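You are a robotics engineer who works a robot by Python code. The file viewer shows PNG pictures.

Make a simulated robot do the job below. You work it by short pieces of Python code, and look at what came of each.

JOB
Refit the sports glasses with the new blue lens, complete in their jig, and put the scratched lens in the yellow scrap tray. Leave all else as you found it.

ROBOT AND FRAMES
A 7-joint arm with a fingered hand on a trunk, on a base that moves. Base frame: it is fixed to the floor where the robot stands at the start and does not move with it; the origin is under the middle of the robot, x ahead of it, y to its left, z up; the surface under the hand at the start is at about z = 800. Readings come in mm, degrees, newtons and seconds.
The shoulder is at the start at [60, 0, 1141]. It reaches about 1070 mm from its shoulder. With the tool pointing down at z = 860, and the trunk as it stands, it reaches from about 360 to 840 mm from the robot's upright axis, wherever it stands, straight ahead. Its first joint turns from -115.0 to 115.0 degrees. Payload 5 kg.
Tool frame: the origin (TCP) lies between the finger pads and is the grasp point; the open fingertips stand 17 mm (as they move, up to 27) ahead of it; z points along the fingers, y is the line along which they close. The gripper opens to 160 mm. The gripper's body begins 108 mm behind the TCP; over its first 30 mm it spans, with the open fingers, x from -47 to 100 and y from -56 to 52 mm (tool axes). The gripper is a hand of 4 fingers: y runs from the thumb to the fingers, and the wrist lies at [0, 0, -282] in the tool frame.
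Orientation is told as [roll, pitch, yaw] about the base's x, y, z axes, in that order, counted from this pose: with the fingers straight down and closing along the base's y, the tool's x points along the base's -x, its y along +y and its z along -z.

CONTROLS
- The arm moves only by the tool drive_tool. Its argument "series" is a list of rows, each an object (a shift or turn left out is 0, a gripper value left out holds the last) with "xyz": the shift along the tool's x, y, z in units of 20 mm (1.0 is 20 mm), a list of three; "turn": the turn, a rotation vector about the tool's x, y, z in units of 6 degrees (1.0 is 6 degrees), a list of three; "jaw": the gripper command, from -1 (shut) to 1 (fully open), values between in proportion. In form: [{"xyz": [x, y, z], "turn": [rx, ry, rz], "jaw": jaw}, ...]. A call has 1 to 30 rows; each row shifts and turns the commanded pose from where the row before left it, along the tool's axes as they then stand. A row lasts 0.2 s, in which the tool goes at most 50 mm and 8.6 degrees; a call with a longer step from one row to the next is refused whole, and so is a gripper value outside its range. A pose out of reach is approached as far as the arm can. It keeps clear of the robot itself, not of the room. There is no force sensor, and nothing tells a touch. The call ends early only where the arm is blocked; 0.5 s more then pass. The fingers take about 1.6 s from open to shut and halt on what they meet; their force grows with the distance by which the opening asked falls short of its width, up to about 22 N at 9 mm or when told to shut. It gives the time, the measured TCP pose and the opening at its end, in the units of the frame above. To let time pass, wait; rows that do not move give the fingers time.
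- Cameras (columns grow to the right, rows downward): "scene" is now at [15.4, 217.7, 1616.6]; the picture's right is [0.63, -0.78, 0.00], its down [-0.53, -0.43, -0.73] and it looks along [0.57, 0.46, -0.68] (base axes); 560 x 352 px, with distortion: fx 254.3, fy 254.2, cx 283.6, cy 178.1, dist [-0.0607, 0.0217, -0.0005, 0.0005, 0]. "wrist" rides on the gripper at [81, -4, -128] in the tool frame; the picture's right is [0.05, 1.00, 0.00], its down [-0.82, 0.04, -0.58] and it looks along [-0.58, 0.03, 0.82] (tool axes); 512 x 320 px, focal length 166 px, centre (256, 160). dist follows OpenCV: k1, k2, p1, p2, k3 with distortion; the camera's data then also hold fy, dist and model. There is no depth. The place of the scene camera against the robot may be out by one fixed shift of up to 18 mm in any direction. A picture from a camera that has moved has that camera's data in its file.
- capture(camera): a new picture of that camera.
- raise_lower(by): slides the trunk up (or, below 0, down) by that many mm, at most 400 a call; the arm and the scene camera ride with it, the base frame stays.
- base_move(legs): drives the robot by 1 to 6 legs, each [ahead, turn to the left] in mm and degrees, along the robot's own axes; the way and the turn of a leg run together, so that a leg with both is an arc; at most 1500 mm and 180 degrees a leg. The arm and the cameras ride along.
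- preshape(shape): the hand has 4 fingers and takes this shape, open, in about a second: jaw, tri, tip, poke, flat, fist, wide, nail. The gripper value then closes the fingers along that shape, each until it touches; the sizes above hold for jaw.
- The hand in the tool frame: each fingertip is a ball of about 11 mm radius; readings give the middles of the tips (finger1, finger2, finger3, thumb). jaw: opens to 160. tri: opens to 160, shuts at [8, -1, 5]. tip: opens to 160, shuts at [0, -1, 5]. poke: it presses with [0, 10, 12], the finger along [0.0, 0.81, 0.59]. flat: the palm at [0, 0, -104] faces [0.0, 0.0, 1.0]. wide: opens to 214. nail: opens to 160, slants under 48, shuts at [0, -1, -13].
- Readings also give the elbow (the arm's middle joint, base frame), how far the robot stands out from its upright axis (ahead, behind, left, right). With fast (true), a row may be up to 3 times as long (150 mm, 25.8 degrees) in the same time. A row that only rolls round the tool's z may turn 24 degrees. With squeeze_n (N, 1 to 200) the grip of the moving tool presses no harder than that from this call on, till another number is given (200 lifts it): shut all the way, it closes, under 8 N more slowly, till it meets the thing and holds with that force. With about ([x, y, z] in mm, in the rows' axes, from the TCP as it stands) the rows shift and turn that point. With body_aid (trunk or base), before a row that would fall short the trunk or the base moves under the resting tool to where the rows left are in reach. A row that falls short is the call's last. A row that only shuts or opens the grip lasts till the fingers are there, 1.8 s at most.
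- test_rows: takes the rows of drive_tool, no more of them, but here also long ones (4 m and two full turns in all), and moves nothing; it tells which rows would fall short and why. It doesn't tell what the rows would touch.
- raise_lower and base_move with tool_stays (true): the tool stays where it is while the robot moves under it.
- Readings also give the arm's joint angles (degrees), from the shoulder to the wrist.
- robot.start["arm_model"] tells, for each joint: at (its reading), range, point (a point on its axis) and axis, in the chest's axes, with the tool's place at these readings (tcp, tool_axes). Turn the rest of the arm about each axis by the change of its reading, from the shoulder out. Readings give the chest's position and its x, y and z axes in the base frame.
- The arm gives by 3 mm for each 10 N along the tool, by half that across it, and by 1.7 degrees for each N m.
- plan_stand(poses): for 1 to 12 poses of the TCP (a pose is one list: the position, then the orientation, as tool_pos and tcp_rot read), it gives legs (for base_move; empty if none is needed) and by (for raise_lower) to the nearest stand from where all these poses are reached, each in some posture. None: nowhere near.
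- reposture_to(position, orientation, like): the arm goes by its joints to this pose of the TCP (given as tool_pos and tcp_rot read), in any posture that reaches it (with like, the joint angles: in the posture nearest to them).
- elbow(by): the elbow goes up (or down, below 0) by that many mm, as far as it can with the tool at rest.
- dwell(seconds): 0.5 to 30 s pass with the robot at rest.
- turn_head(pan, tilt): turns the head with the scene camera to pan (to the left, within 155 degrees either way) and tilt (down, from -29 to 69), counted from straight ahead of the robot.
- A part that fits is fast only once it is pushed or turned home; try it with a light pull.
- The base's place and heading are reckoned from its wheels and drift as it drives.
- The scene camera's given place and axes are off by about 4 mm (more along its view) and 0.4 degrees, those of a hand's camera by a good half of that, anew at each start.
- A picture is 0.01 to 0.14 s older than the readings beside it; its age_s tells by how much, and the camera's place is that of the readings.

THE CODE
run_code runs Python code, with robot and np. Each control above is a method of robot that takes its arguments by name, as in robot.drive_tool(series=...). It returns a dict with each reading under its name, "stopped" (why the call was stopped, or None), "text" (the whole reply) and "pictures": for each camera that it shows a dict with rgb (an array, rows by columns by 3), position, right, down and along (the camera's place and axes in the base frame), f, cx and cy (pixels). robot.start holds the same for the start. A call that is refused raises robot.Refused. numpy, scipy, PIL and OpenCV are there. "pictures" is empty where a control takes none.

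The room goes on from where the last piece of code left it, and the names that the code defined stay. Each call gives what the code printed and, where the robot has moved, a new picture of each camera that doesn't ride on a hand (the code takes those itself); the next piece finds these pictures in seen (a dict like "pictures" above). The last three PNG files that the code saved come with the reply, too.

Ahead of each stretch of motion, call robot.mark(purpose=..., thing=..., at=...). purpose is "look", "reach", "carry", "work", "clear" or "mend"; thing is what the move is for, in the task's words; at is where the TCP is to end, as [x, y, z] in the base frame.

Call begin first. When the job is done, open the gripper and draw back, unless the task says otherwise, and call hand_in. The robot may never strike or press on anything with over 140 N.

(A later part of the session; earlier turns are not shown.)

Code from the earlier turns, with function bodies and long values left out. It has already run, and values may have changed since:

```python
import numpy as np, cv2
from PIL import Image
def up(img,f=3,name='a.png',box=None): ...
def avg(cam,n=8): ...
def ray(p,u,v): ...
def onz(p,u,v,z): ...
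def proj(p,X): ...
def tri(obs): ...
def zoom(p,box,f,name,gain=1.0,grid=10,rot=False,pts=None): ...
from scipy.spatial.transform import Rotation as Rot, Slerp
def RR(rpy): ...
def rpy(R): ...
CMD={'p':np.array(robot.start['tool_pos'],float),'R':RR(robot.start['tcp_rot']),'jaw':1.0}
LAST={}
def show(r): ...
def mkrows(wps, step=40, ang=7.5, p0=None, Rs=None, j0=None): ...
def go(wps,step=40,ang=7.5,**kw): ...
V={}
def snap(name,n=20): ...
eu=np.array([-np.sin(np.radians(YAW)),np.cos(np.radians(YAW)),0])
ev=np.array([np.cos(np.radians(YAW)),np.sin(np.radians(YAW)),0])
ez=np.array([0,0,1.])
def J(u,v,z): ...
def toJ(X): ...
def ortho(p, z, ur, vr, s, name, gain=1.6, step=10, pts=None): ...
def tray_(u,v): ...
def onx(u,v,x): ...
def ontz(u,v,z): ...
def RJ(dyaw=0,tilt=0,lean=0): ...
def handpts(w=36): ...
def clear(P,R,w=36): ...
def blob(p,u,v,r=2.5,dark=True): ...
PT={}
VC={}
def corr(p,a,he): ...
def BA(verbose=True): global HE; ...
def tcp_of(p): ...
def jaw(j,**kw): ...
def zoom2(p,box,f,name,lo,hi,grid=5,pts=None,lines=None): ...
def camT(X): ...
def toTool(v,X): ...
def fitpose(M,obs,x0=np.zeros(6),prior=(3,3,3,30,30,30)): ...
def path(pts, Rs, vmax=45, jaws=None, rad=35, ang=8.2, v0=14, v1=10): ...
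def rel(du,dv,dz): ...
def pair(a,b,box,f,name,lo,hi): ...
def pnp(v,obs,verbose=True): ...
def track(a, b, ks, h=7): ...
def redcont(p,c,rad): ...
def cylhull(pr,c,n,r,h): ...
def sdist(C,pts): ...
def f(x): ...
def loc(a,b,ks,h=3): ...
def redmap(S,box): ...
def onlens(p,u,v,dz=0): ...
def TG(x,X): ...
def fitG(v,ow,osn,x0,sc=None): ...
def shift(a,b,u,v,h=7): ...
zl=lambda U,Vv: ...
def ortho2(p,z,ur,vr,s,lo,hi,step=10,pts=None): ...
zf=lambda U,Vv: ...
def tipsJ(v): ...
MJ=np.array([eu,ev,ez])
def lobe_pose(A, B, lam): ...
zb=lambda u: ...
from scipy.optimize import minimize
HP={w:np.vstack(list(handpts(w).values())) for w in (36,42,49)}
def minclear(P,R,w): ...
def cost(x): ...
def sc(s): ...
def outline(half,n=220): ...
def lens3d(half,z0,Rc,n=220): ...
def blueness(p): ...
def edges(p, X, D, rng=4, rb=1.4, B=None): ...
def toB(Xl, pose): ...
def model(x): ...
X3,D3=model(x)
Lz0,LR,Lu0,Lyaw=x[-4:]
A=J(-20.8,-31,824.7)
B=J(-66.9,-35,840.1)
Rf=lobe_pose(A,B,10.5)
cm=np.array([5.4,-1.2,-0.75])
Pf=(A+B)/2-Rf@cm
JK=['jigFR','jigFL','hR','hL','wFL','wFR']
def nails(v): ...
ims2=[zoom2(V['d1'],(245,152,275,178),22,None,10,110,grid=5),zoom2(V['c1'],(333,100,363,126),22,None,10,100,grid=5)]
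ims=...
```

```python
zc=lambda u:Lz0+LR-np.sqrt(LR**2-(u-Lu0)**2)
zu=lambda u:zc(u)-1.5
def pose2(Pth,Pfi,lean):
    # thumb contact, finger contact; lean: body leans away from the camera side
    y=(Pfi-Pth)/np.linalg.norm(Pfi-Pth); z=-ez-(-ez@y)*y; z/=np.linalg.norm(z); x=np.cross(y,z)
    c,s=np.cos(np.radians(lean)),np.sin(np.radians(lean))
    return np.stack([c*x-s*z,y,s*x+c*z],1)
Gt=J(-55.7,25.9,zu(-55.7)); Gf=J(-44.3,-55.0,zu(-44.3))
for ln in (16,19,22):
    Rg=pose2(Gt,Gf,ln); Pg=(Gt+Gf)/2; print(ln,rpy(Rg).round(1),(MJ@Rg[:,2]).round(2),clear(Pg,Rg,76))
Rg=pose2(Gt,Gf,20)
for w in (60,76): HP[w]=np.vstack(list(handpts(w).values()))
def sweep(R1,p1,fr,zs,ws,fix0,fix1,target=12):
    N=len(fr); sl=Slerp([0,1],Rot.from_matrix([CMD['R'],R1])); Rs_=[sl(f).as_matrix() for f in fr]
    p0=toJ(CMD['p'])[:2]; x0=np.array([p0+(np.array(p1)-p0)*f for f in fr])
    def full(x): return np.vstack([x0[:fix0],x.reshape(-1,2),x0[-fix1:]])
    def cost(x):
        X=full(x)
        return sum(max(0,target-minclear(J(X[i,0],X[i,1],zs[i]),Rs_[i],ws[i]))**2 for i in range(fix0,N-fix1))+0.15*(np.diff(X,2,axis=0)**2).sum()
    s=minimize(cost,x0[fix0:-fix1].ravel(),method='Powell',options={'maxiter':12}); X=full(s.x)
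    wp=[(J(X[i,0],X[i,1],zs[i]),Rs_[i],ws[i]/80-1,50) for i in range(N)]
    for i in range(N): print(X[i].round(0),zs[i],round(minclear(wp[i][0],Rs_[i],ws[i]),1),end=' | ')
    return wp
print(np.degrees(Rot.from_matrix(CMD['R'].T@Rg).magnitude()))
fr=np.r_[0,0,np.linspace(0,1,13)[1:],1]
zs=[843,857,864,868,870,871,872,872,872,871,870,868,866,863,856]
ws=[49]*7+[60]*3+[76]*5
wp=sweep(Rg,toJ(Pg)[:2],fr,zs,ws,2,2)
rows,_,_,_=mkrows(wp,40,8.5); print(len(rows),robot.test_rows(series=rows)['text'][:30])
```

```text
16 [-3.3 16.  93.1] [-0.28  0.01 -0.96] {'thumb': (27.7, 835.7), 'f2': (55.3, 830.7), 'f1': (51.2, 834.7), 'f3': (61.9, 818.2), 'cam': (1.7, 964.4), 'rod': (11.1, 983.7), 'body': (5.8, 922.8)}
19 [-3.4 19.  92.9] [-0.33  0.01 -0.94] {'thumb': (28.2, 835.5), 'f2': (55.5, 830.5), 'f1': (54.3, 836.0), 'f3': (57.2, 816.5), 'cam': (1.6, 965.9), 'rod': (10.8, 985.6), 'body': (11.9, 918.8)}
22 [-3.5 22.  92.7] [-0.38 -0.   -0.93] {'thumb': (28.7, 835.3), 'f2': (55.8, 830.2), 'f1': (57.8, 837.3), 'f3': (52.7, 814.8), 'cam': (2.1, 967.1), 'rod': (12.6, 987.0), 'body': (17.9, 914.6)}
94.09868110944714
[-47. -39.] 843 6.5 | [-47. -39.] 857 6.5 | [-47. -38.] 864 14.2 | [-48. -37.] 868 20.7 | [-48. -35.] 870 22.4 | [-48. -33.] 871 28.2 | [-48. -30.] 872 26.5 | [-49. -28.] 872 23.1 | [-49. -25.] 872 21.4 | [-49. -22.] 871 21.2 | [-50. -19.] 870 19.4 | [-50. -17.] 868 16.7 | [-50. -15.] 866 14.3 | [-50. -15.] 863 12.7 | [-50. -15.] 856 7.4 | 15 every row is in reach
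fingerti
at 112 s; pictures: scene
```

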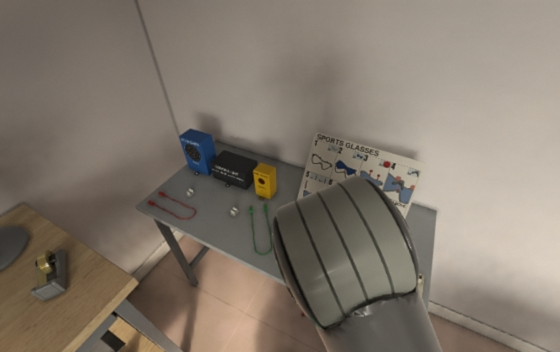

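```python
Gt=J(-59.8,25.1,zu(-59.8)); Gf=J(-43.3,-54.8,zu(-43.3))
Rg=pose2(Gt,Gf,20); Pg=(Gt+Gf)/2; print(rpy(Rg).round(1),(MJ@Rg[:,2]).round(2),toJ(Pg).round(1),clear(Pg,Rg,76))
wp=sweep(Rg,toJ(Pg)[:2],fr,zs,ws,2,2)
rows,_,_,_=mkrows(wp,40,8.5); t=robot.test_rows(series=rows)['text']; print(len(rows),t[:30])
robot.mark(purpose="mend",thing="scratched lens",at=[float(x) for x in Pg])
go(wp,ang=8.5)
snap('e1',30)
p=corr(V['e1'],np.zeros(6),HE)
ks=JK+['boss','crossL','x1','x2','wallNL','jigNR']
U=proj(p,[PT[k] for k in ks]); print(dict(zip(ks,U.round(1).tolist())))
zoom2(V['e1'],(140,40,400,250),5.5,'c.png',0,140,grid=20,pts=U)
Image.fromarray(cv2.resize(V['e1']['rgb'],None,fx=2.5,fy=2.5,interpolation=cv2.INTER_LANCZOS4)).save('w.png')
```

```text
[-5.1 19.9 88.6] [-0.35  0.01 -0.94] [-51.5 -14.8 833.7] {'thumb': (24.8, 837.7), 'f2': (56.3, 829.8), 'f1': (58.3, 833.7), 'f3': (53.8, 813.3), 'cam': (7.4, 966.7), 'rod': (17.2, 986.7), 'body': (11.8, 917.4)}
[-47. -39.] 843 6.5 | [-47. -39.] 857 6.5 | [-47. -38.] 864 14.6 | [-48. -37.] 868 21.6 | [-48. -35.] 870 23.0 | [-48. -33.] 871 28.9 | [-49. -30.] 872 26.6 | [-49. -28.] 872 23.5 | [-50. -25.] 872 22.0 | [-50. -22.] 871 21.2 | [-51. -20.] 870 19.4 | [-51. -17.] 868 16.7 | [-51. -16.] 866 15.1 | [-52. -15.] 863 11.8 | [-52. -15.] 856 11.0 | 15 every row is in reach
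fingerti
t 115.2 pos [424.3, 291.0, 855.5] rot [-5.2, 19.8, 88.3] w 76.5 stop None | cmd [423.3 289.6 856. ] [-5.1 19.9 88.6]
  tips [[29.5, 124.9, -16.0], [-0.3, 48.9, 6.9], [-30.6, 126.0, -15.0], [0.3, -51.4, 4.1]] q [-99.5, 68.1, -70.7, 109.4, 31.6, 72.5, 167.9] chest [0.3, -1.8, 1142.0]
std 2.7345500085977807
e1 cam [ 416.2  257.1 1004.6] in tool [  82.6   -4.6 -128.8]
{'jigFR': [199.5, 105.4], 'jigFL': [233.5, 254.3], 'hR': [220.8, 170.1], 'hL': [231.3, 216.9], 'wFL': [224.7, 222.7], 'wFR': [215.4, 161.1], 'boss': [263.1, 189.4], 'crossL': [263.6, 223.0], 'x1': [258.7, 151.2], 'x2': [246.9, 157.7], 'wallNL': [309.3, 229.4], 'jigNR': [300.6, 87.8]}
at 115 s; pictures: scene, c.png, w.png
```

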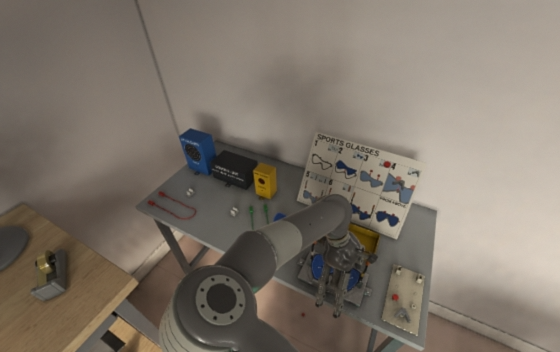

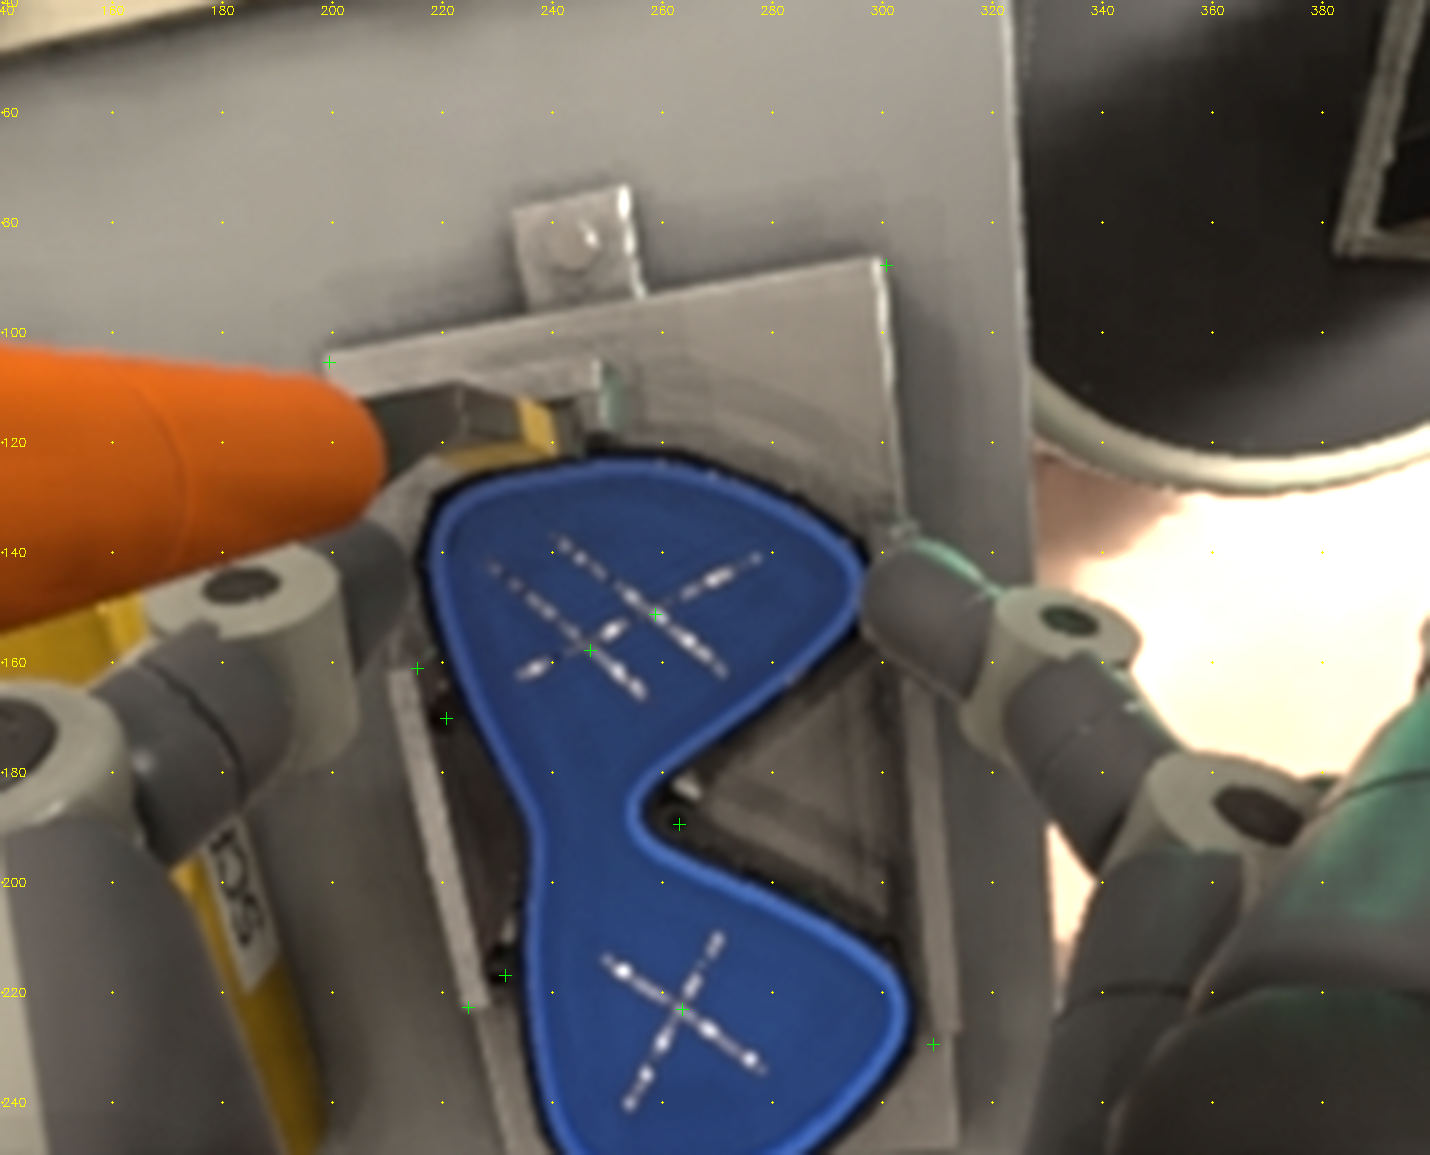

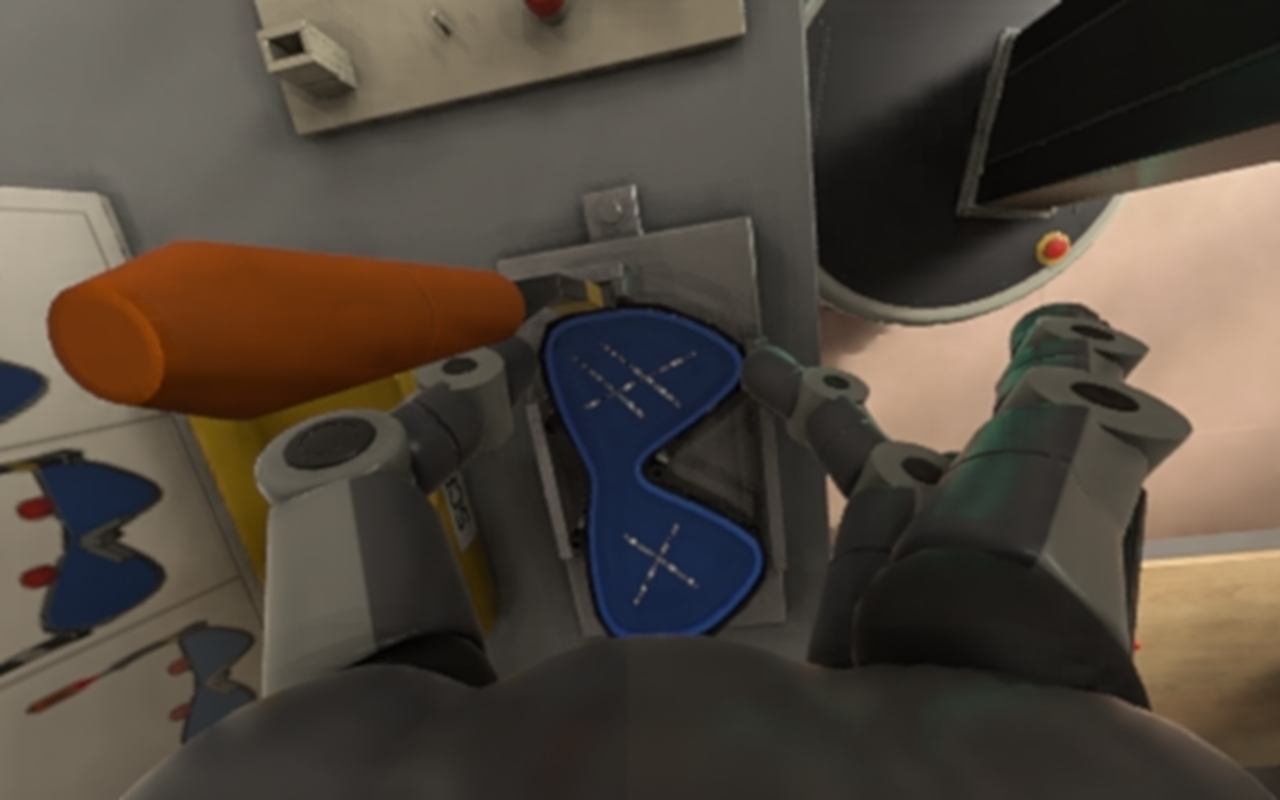

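```python
print(LAST['elbow'])
robot.mark(purpose="reach",thing="scratched lens",at=[float(x) for x in Pg])
jaw(62/80-1)
snap('e2',20)
pair('e1','e2',(150,115,360,185),3.7,'c.png',0,120)
Image.fromarray(np.vstack([zoom2(V[k],(150,115,360,185),7,None,0,120,grid=10) for k in ('e1','e2','d1')])).save('c.png')
```

```text
[34.2, 366.1, 1274.3]
t 116.3 pos [424.2, 290.8, 855.6] rot [-5.2, 19.7, 88.5] w 62.8 stop None | cmd [423.3 289.6 856. ] [-5.1 19.9 88.6]
  tips [[29.5, 118.5, -8.8], [0.1, 31.2, -0.8], [-29.7, 118.1, -8.8], [-0.1, -38.5, -2.5]] q [-99.6, 68.0, -70.7, 109.5, 31.6, 72.3, 167.9] chest [0.1, -1.7, 1142.0]
std 3.2076364078557216
e2 cam [ 416.2  256.9 1004.7] in tool [  82.4   -4.6 -129. ]
at 116 s; pictures: scene, c.png
```

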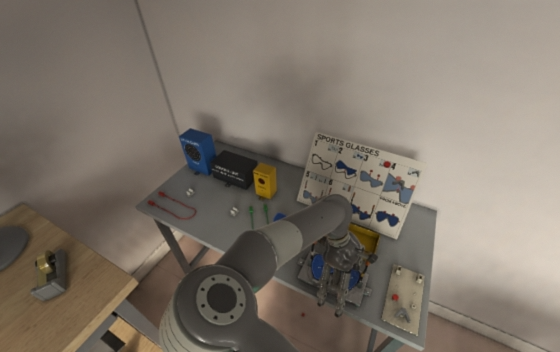

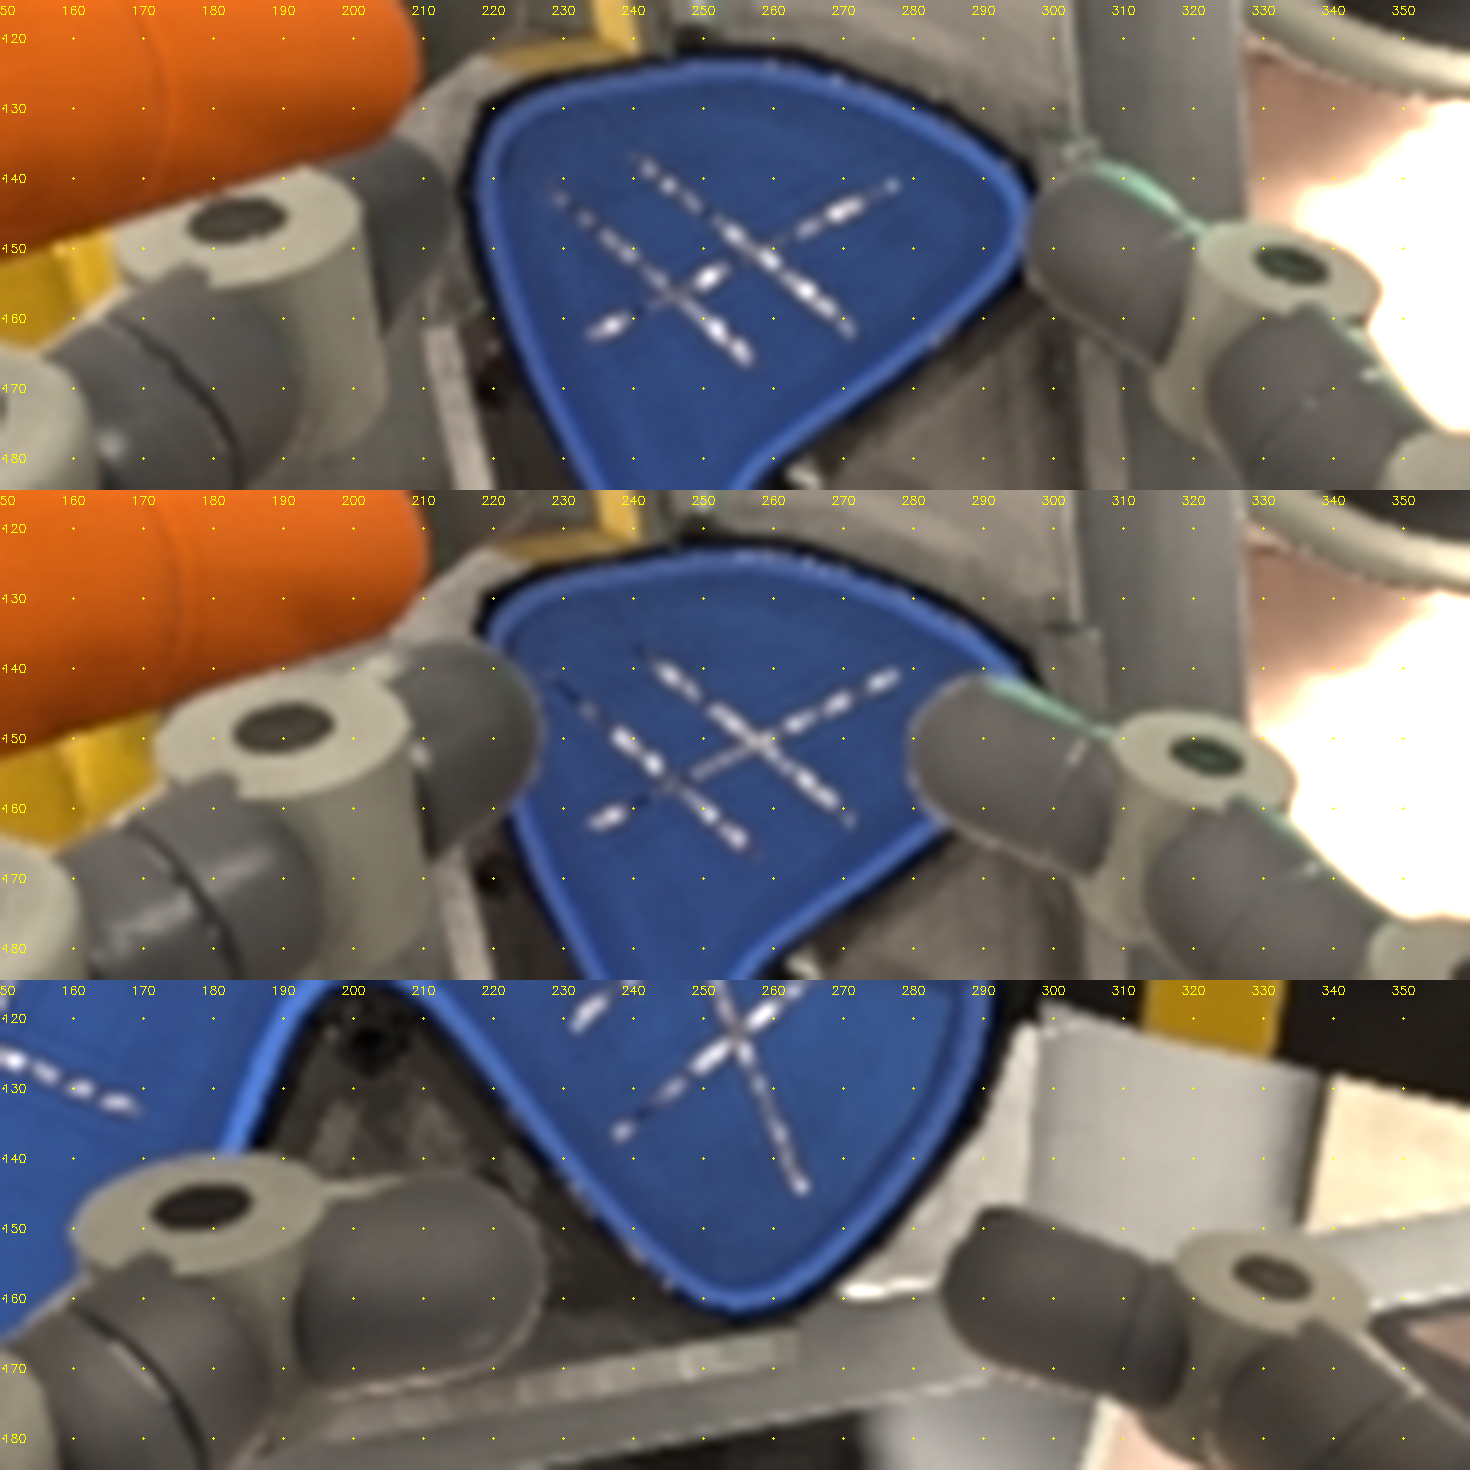

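```python
jaw(69.5/80-1)
snap('e3',20)
o={'hR':blob(V['e3'],220,170.5),'x1':(258.3,150.8),'x2':(246.5,157.2),'crossL':(263.3,222.7),'jigNR':(299.8,86.8),'jigFR':(199,104)}
P,R=pnp('e3',o)
P,R=loc('d1','e3',JK+['crossL','x1','x2'],4)
Image.fromarray(np.vstack([zoom2(V[k],(150,115,360,185),7,None,0,120,grid=10) for k in ('e3',)])).save('c.png')
```

```text
t 117.1 pos [424.2, 290.8, 855.6] rot [-5.2, 19.7, 88.5] w 69.6 stop None | cmd [423.3 289.6 856. ] [-5.1 19.9 88.6]
  tips [[30.8, 124.3, -15.3], [-0.7, 44.1, 4.4], [-29.6, 123.9, -14.1], [-0.6, -47.6, 2.1]] q [-99.6, 68.0, -70.7, 109.5, 31.6, 72.3, 167.9] chest [0.1, -1.7, 1142.0]
std 3.6512284480883483
e3 cam [ 416.2  256.9 1004.7] in tool [  82.4   -4.6 -129. ]
e3 tcp [-50.5 -13.5 855.4] act-cmd [ 1.1  1.4 -0.6] rms 0.41
['jigFR', 'jigFL', 'wFR']
e3 tcp [-50.4 -13.7 854.7] act-cmd [ 1.2  1.2 -1.3] rms 0.23
at 117 s; pictures: scene, c.png
```

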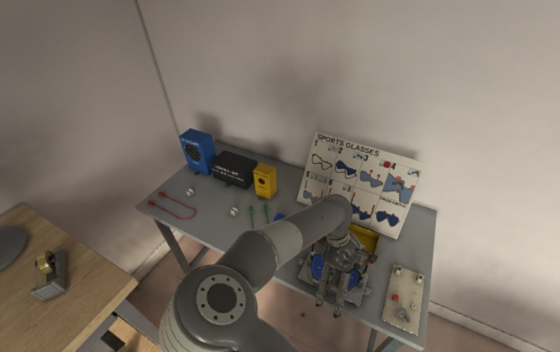

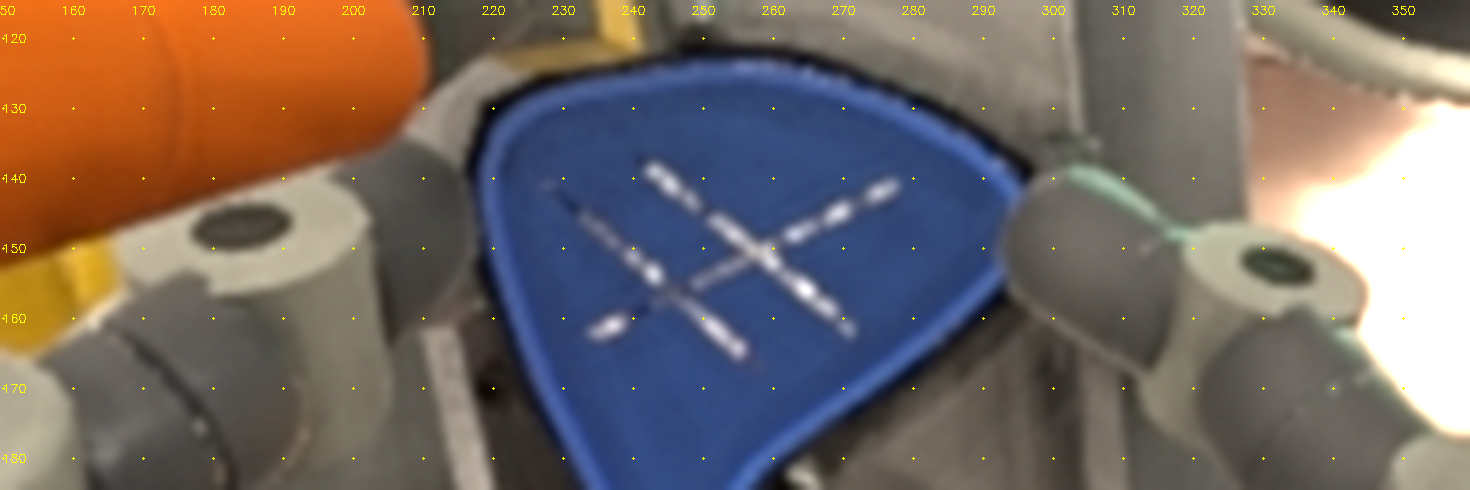

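```python
jaw(65.5/80-1,squeeze_n=1)
snap('e4',40)
ims=[np.hstack([zoom2(V[k],(190,122,235,167),11,None,5,70,grid=5),zoom2(V[k],(275,122,320,167),11,None,5,90,grid=5)]) for k in ('e2','e3','e4')]
Image.fromarray(np.vstack(ims)).save('c.png')
r=robot.capture(camera='wrist'); print(r['text'][:300])
```

```text
t 122.3 pos [424.2, 290.8, 855.6] rot [-5.2, 19.7, 88.5] w 69.7 stop None | cmd [423.3 289.6 856. ] [-5.1 19.9 88.6]
  tips [[29.6, 119.4, -10.3], [0.9, 43.2, 4.3], [-29.9, 121.6, -12.5], [0.0, -46.6, 2.5]] q [-99.6, 68.0, -70.7, 109.5, 31.6, 72.3, 167.9] chest [0.1, -1.7, 1142.0]
std 3.9344465161611017
e4 cam [ 416.2  256.9 1004.6] in tool [  82.3   -4.6 -128.9]
taken
at 122 s; pictures: scene, c.png
```

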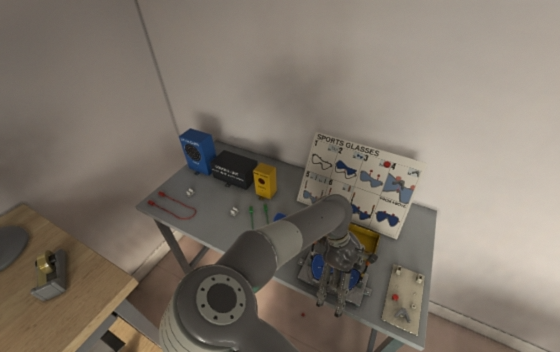

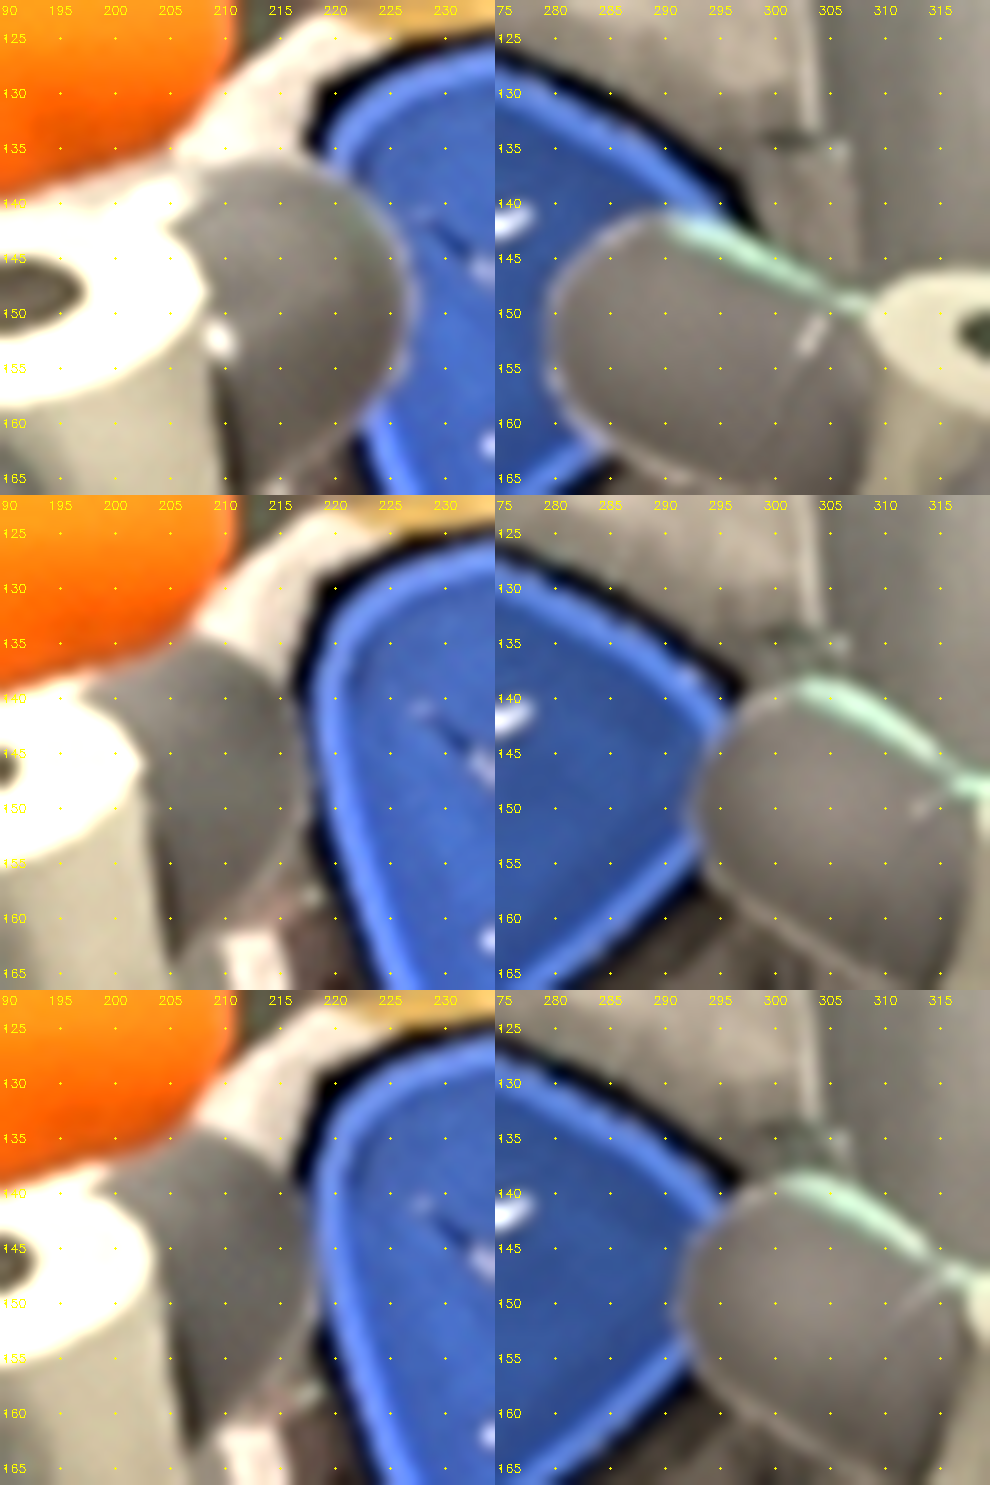

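```python
r=robot.drive_tool(series=[{'jaw':59/80-1},{'jaw':65/80-1}],squeeze_n=14); CMD['jaw']=65/80-1; show(r)
snap('e5',30)
P,R=loc('e3','e5',JK+['crossL','x1','x2','jigNR'],4)
Image.fromarray(np.vstack([zoom2(V[k],(150,115,360,185),7,None,0,120,grid=10) for k in ('e3','e5')])).save('c.png')
```

```text
t 123.9 pos [424.2, 290.8, 855.6] rot [-5.2, 19.7, 88.5] w 63.5 stop None | cmd [423.3 289.6 856. ] [-5.1 19.9 88.6]
  tips [[30.3, 125.2, -15.3], [0.3, 43.2, 1.2], [-30.4, 123.4, -14.9], [-0.7, -46.2, -1.8]] q [-99.6, 68.0, -70.7, 109.5, 31.6, 72.3, 167.9] chest [0.1, -1.7, 1142.0]
std 3.7586282677261993
e5 cam [ 416.2  256.9 1004.6] in tool [  82.3   -4.6 -128.9]
['jigFR', 'jigFL', 'hR', 'hL', 'wFL', 'wFR', 'crossL', 'x1', 'x2', 'jigNR']
e5 tcp [-50.5 -13.7 854.9] act-cmd [ 1.1  1.2 -1.1] rms 0.12
at 124 s; pictures: scene, c.png
```

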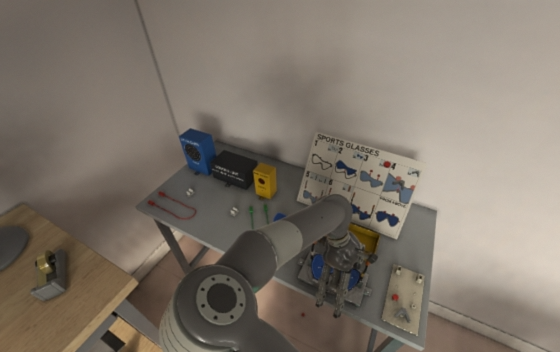

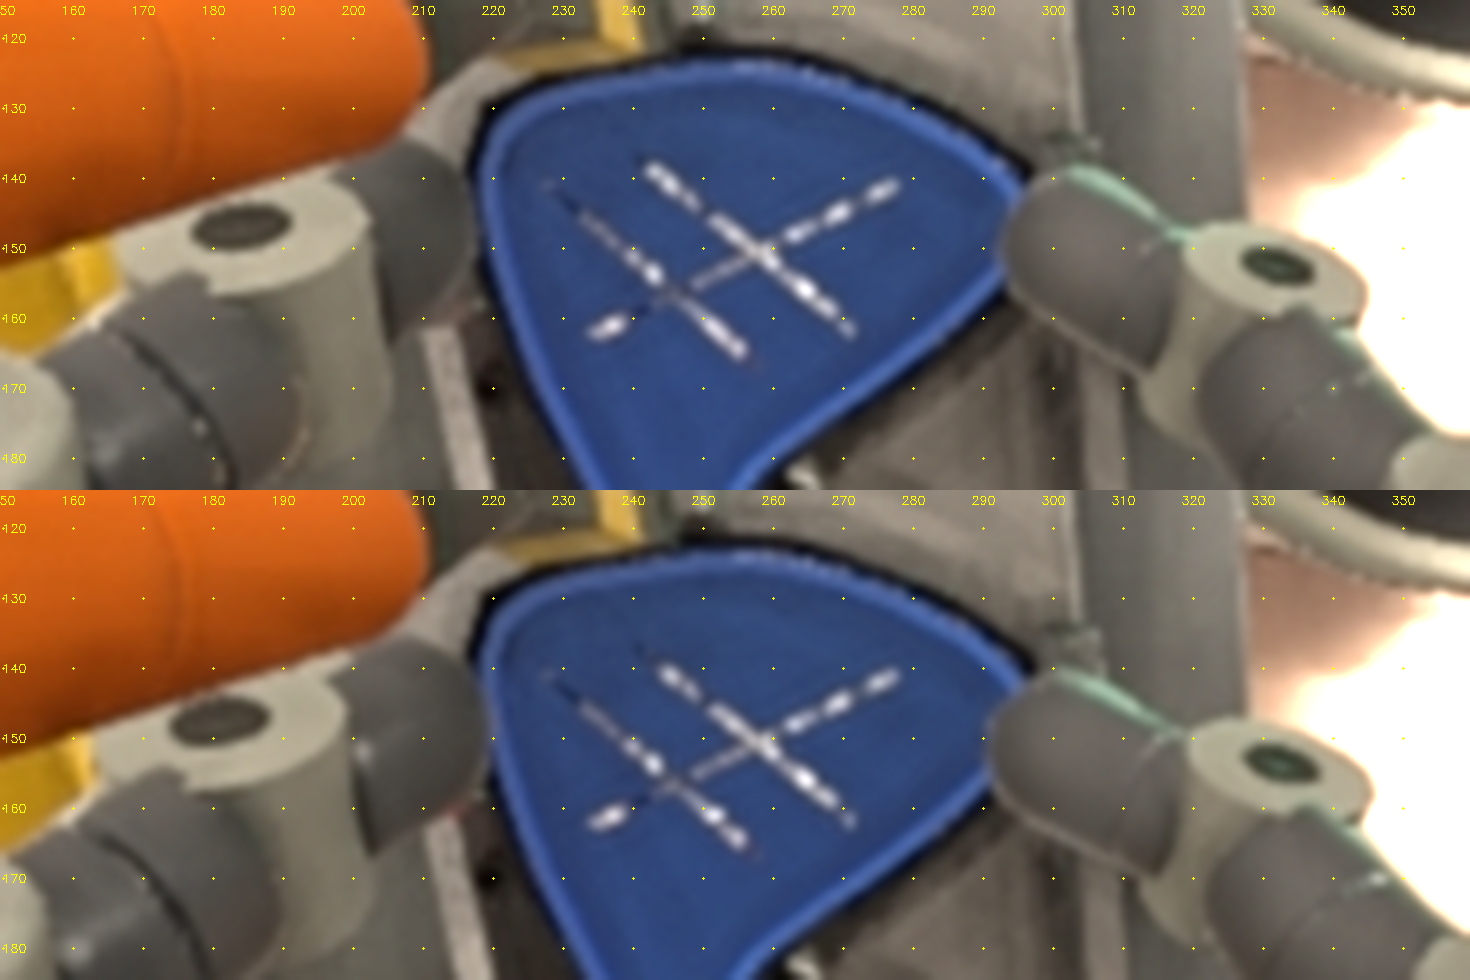

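```python
Tn=np.array([0,-45.8,12.4]); Fn=np.array([0.2,43.4,13.8])
yv=(Gf-Gt)/np.linalg.norm(Gf-Gt)
Rg2=pose2(Gt-1.6*ez,Gf,20)
Pg2=Gf+3.0*yv-Rg2@Fn-1.5*ez
print(toJ(Pg2).round(1),'thumb nail',toJ(Pg2+Rg2@Tn).round(1),'finger nail',toJ(Pg2+Rg2@Fn).round(1),toJ(Gt).round(1),clear(Pg2,Rg2,50))
robot.mark(purpose="reach",thing="scratched lens",at=[float(x) for x in Pg2])
go([(Pg2-1.1*eu-1.2*ev+5*ez,Rg2,None,8),(Pg2-1.1*eu-1.2*ev-1.0*ez,None,None,3)])
snap('e6',30)
JE=['jigFR','jigNR','hR','hL','wFL','wFR']
P,R=loc('e5','e6',JE+['crossL','x1','x2'],4)
def nails2(v):
    P,R=tcp_of(VC[v]); t=V[v]['tips']
    print(' finger nail',toJ(P+R@(t[1]+[0,0.5,12.6])).round(1),'thumb nail',toJ(P+R@(t[3]+[0,0,14.1])).round(1))
nails2('e6')
zoom2(V['e6'],(160,100,350,200),8,'c.png',0,120,grid=10,pts=proj(VC['e6'],[Gt,Gf]));
```

```text
[-46.5 -15.1 844.2] thumb nail [-60.   29.5 835.5] finger nail [-42.7 -57.7 828.5] [-59.8  25.1 837.1] {'thumb': (20.7, 846.3), 'f2': (48.3, 842.1), 'f1': (60.1, 846.6), 'f3': (49.2, 826.2), 'cam': (6.3, 977.5), 'rod': (21.2, 997.3), 'body': (16.4, 928.5)}
t 125.0 pos [420.7, 294.9, 848.0] rot [-4.0, 19.8, 89.0] w 63.5 stop None | cmd [421.  293.2 843.2] [-4. 20. 89.]
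  tips [[30.3, 125.2, -15.3], [-0.1, 41.5, 1.2], [-30.0, 124.7, -14.9], [0.4, -45.4, -1.0]] q [-98.7, 68.6, -69.5, 108.4, 31.5, 73.1, 167.8] chest [0.5, 0.4, 1141.0]
std 3.2920654604731707
e6 cam [414.7 263.8 994.3] in tool [  78.9   -3.4 -127.2]
['jigNR', 'hR', 'hL', 'wFL', 'x1']
e6 tcp [-45.6 -15.6 846. ] act-cmd [2.  0.7 2.8] rms 0.15
 finger nail [-41.9 -56.8 830.2] thumb nail [-59.6  28.6 836.9]
at 125 s; pictures: scene, c.png
```

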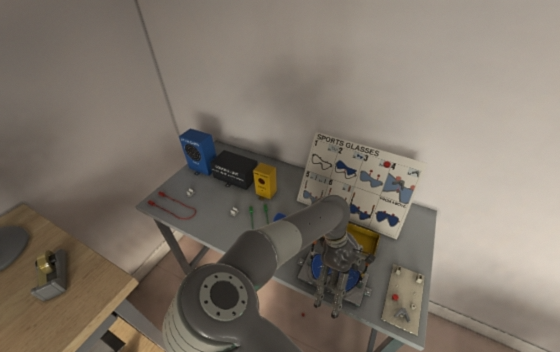

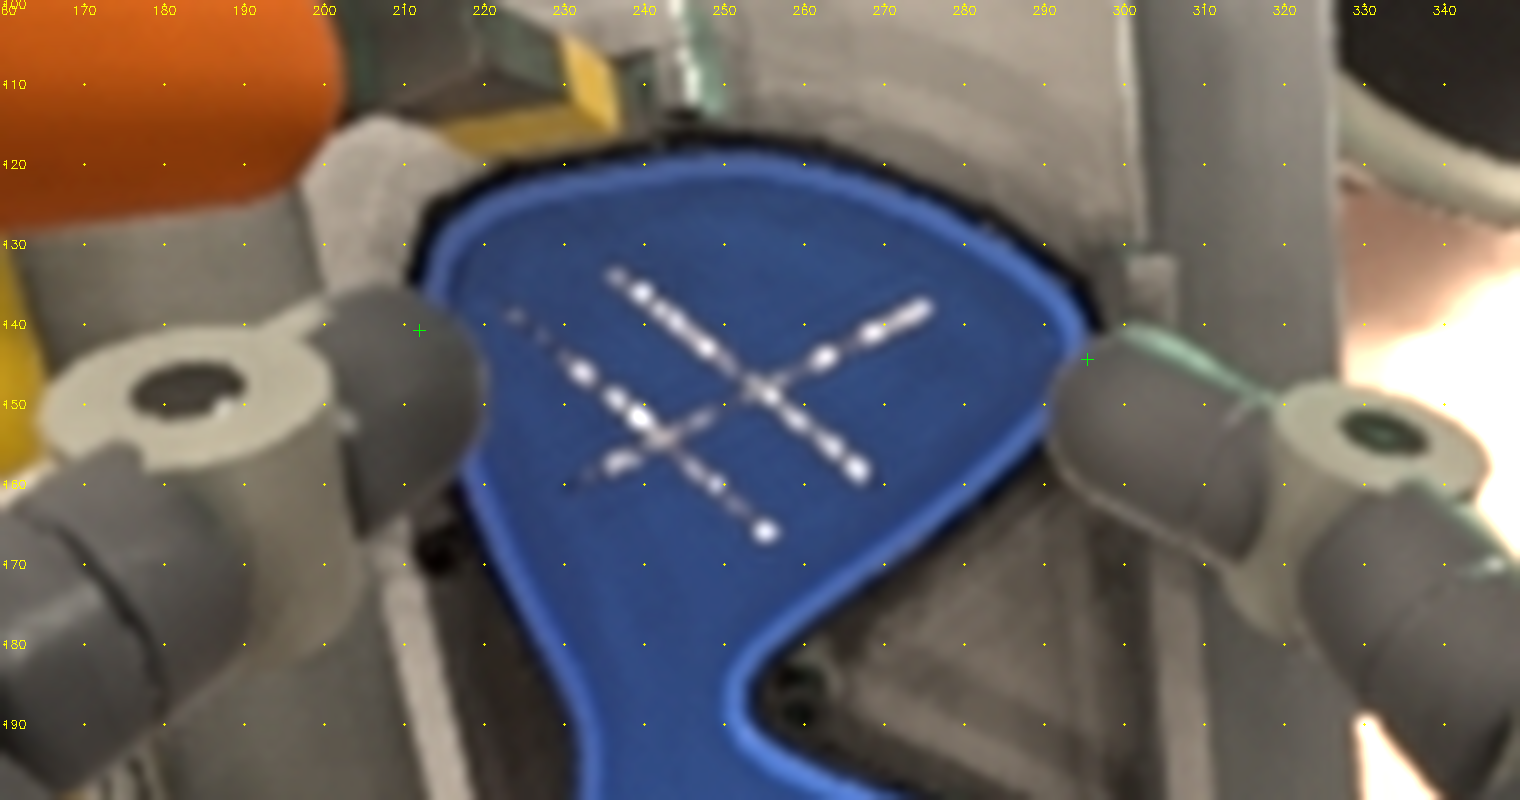

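```python
q=rel(-0.8,0,-1.8)
r=robot.drive_tool(series=mkrows([(q,None,None)])[0]+[{'jaw':-1}],squeeze_n=14); CMD['p']=q; CMD['jaw']=-1; show(r)
snap('e7',30)
P,R=loc('e5','e7',JE,4)
nails2('e7')
o=track('e5','e7',['crossL','x1','x2'],4)
for k in o: print(k,(np.array(o[k])-proj(VC['e7'],PT[k])[0]).round(2))
Image.fromarray(np.vstack([zoom2(V[k],(160,105,350,180),8,None,0,120,grid=10) for k in ('e6','e7')])).save('c.png')
```

```text
t 125.8 pos [421.8, 293.5, 842.1] rot [-4.2, 20.1, 89.1] w 51.7 stop None | cmd [421.2 292.4 841.4] [-4. 20. 89.]
  tips [[30.3, 125.2, -15.3], [0.0, 34.2, -11.2], [-30.0, 124.7, -14.9], [0.3, -43.3, -6.6]] q [-98.5, 69.1, -69.2, 108.4, 32.2, 72.5, 167.8] chest [0.3, 0.8, 1139.6]
std 8.084436033172505
e7 cam [421.2 260.6 989.2] in tool [  81.5   -9.2 -126.5]
['hR', 'hL', 'wFR']
e7 tcp [-47.9 -13.1 842.5] act-cmd [0.5 3.2 1.2] rms 0.77
 finger nail [-41.5 -47.  839. ] thumb nail [-59.4  29.1 838.4]
at 129 s; pictures: scene, c.png
```

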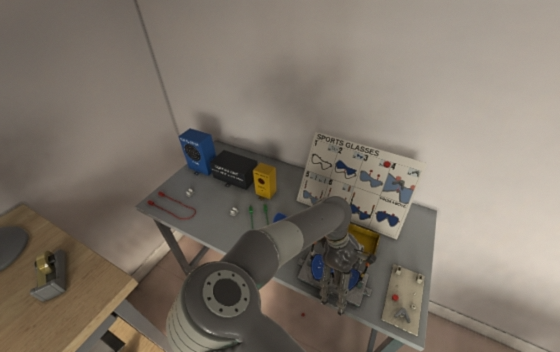

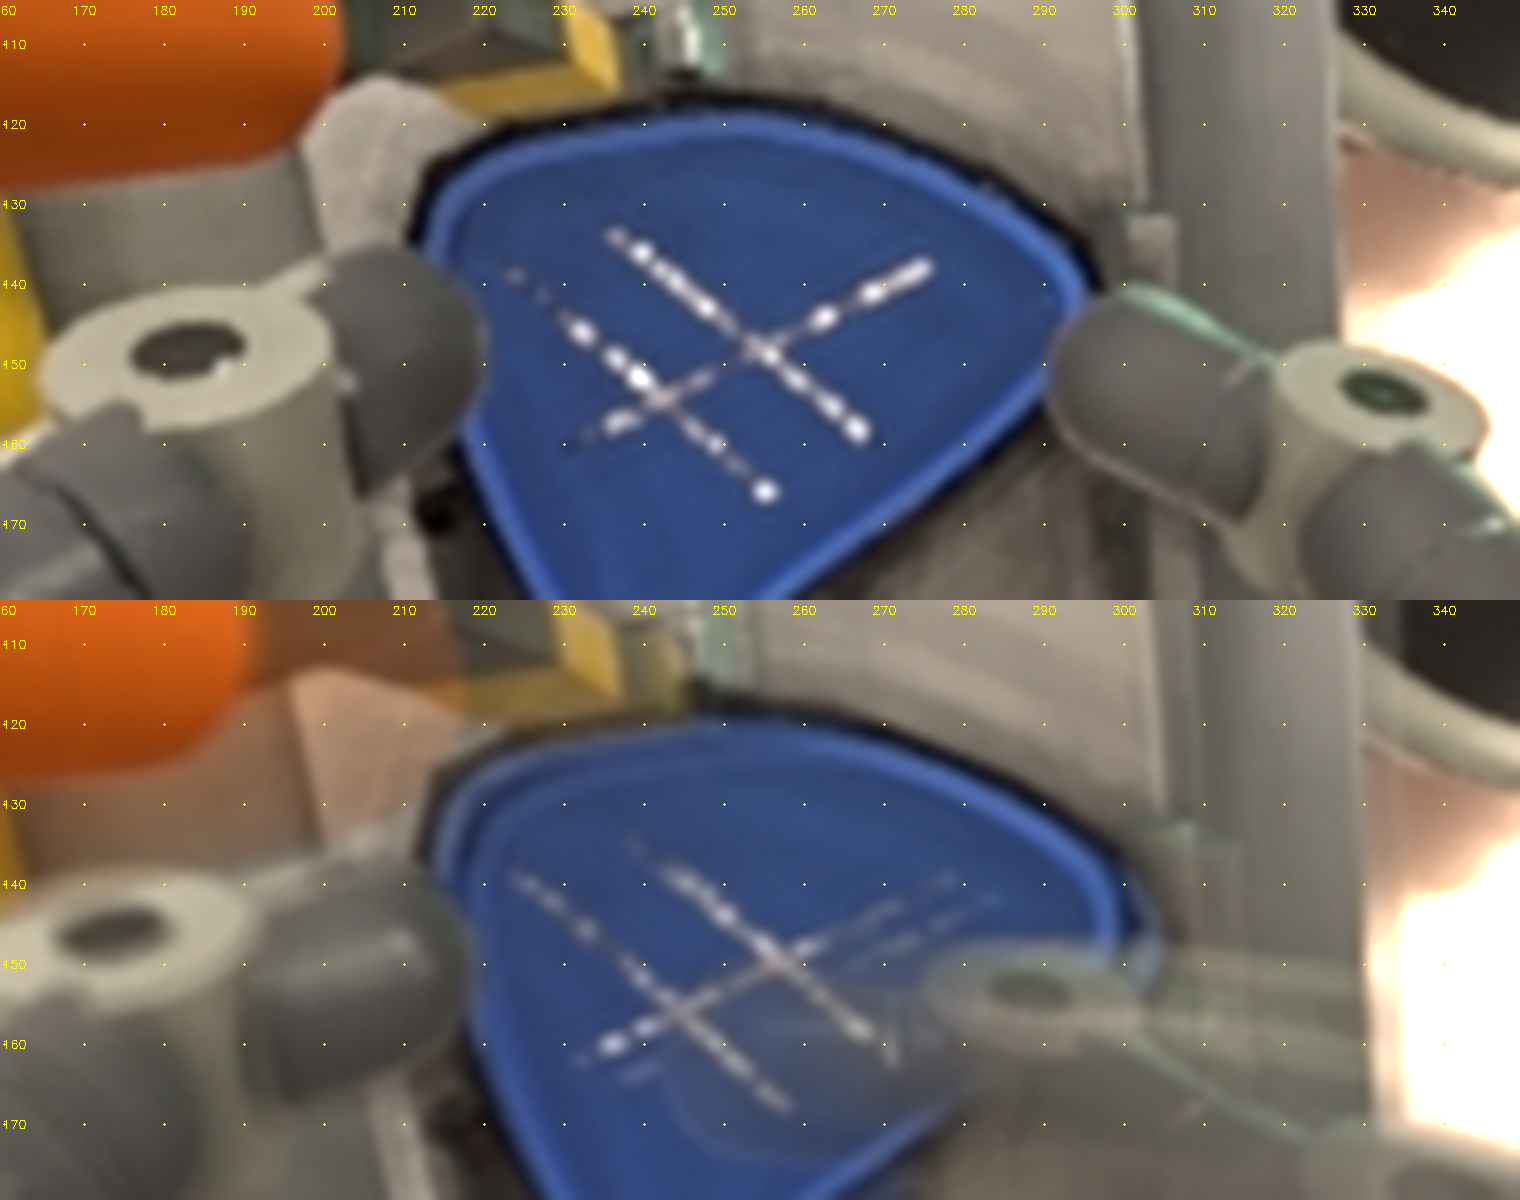

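```python
r=robot.dwell(seconds=0.5); show(r)
snap('e8',20)
P,R=loc('e5','e8',JE,4)
nails2('e8')
o=track('e5','e8',['crossL','x1','x2','hR','hL'],4)
for k in o: print(k,(np.array(o[k])-proj(VC['e8'],PT[k])[0]).round(2))
zoom2(V['e8'],(150,70,370,260),6,'c.png',0,120,grid=10,lines=[proj(VC['e8'],X3)]);
```

```text
t 131.3 pos [426.9, 293.0, 841.5] rot [-4.0, 20.0, 89.2] w 21.5 stop None | cmd [421.2 292.4 841.4] [-4. 20. 89.]
  tips [[29.6, 95.1, 4.5], [0.5, -0.8, -17.2], [-29.9, 94.0, 4.9], [-0.5, -42.9, -8.3]] q [-98.0, 69.1, -69.0, 108.1, 32.2, 72.3, 167.6] chest [1.9, 0.1, 1142.3]
std 4.123103505109198
e8 cam [421.1 260.6 989.2] in tool [  81.    -3.6 -127.7]
['jigNR', 'hR', 'wFL']
e8 tcp [-49.5  -9.8 839.4] act-cmd [-1.1  6.5 -2. ] rms 0.36
 finger nail [-48.4  -9.6 843.9] thumb nail [-59.5  32.2 836.7]
hR [0.34 0.59]
at 133 s; pictures: scene, c.png
```

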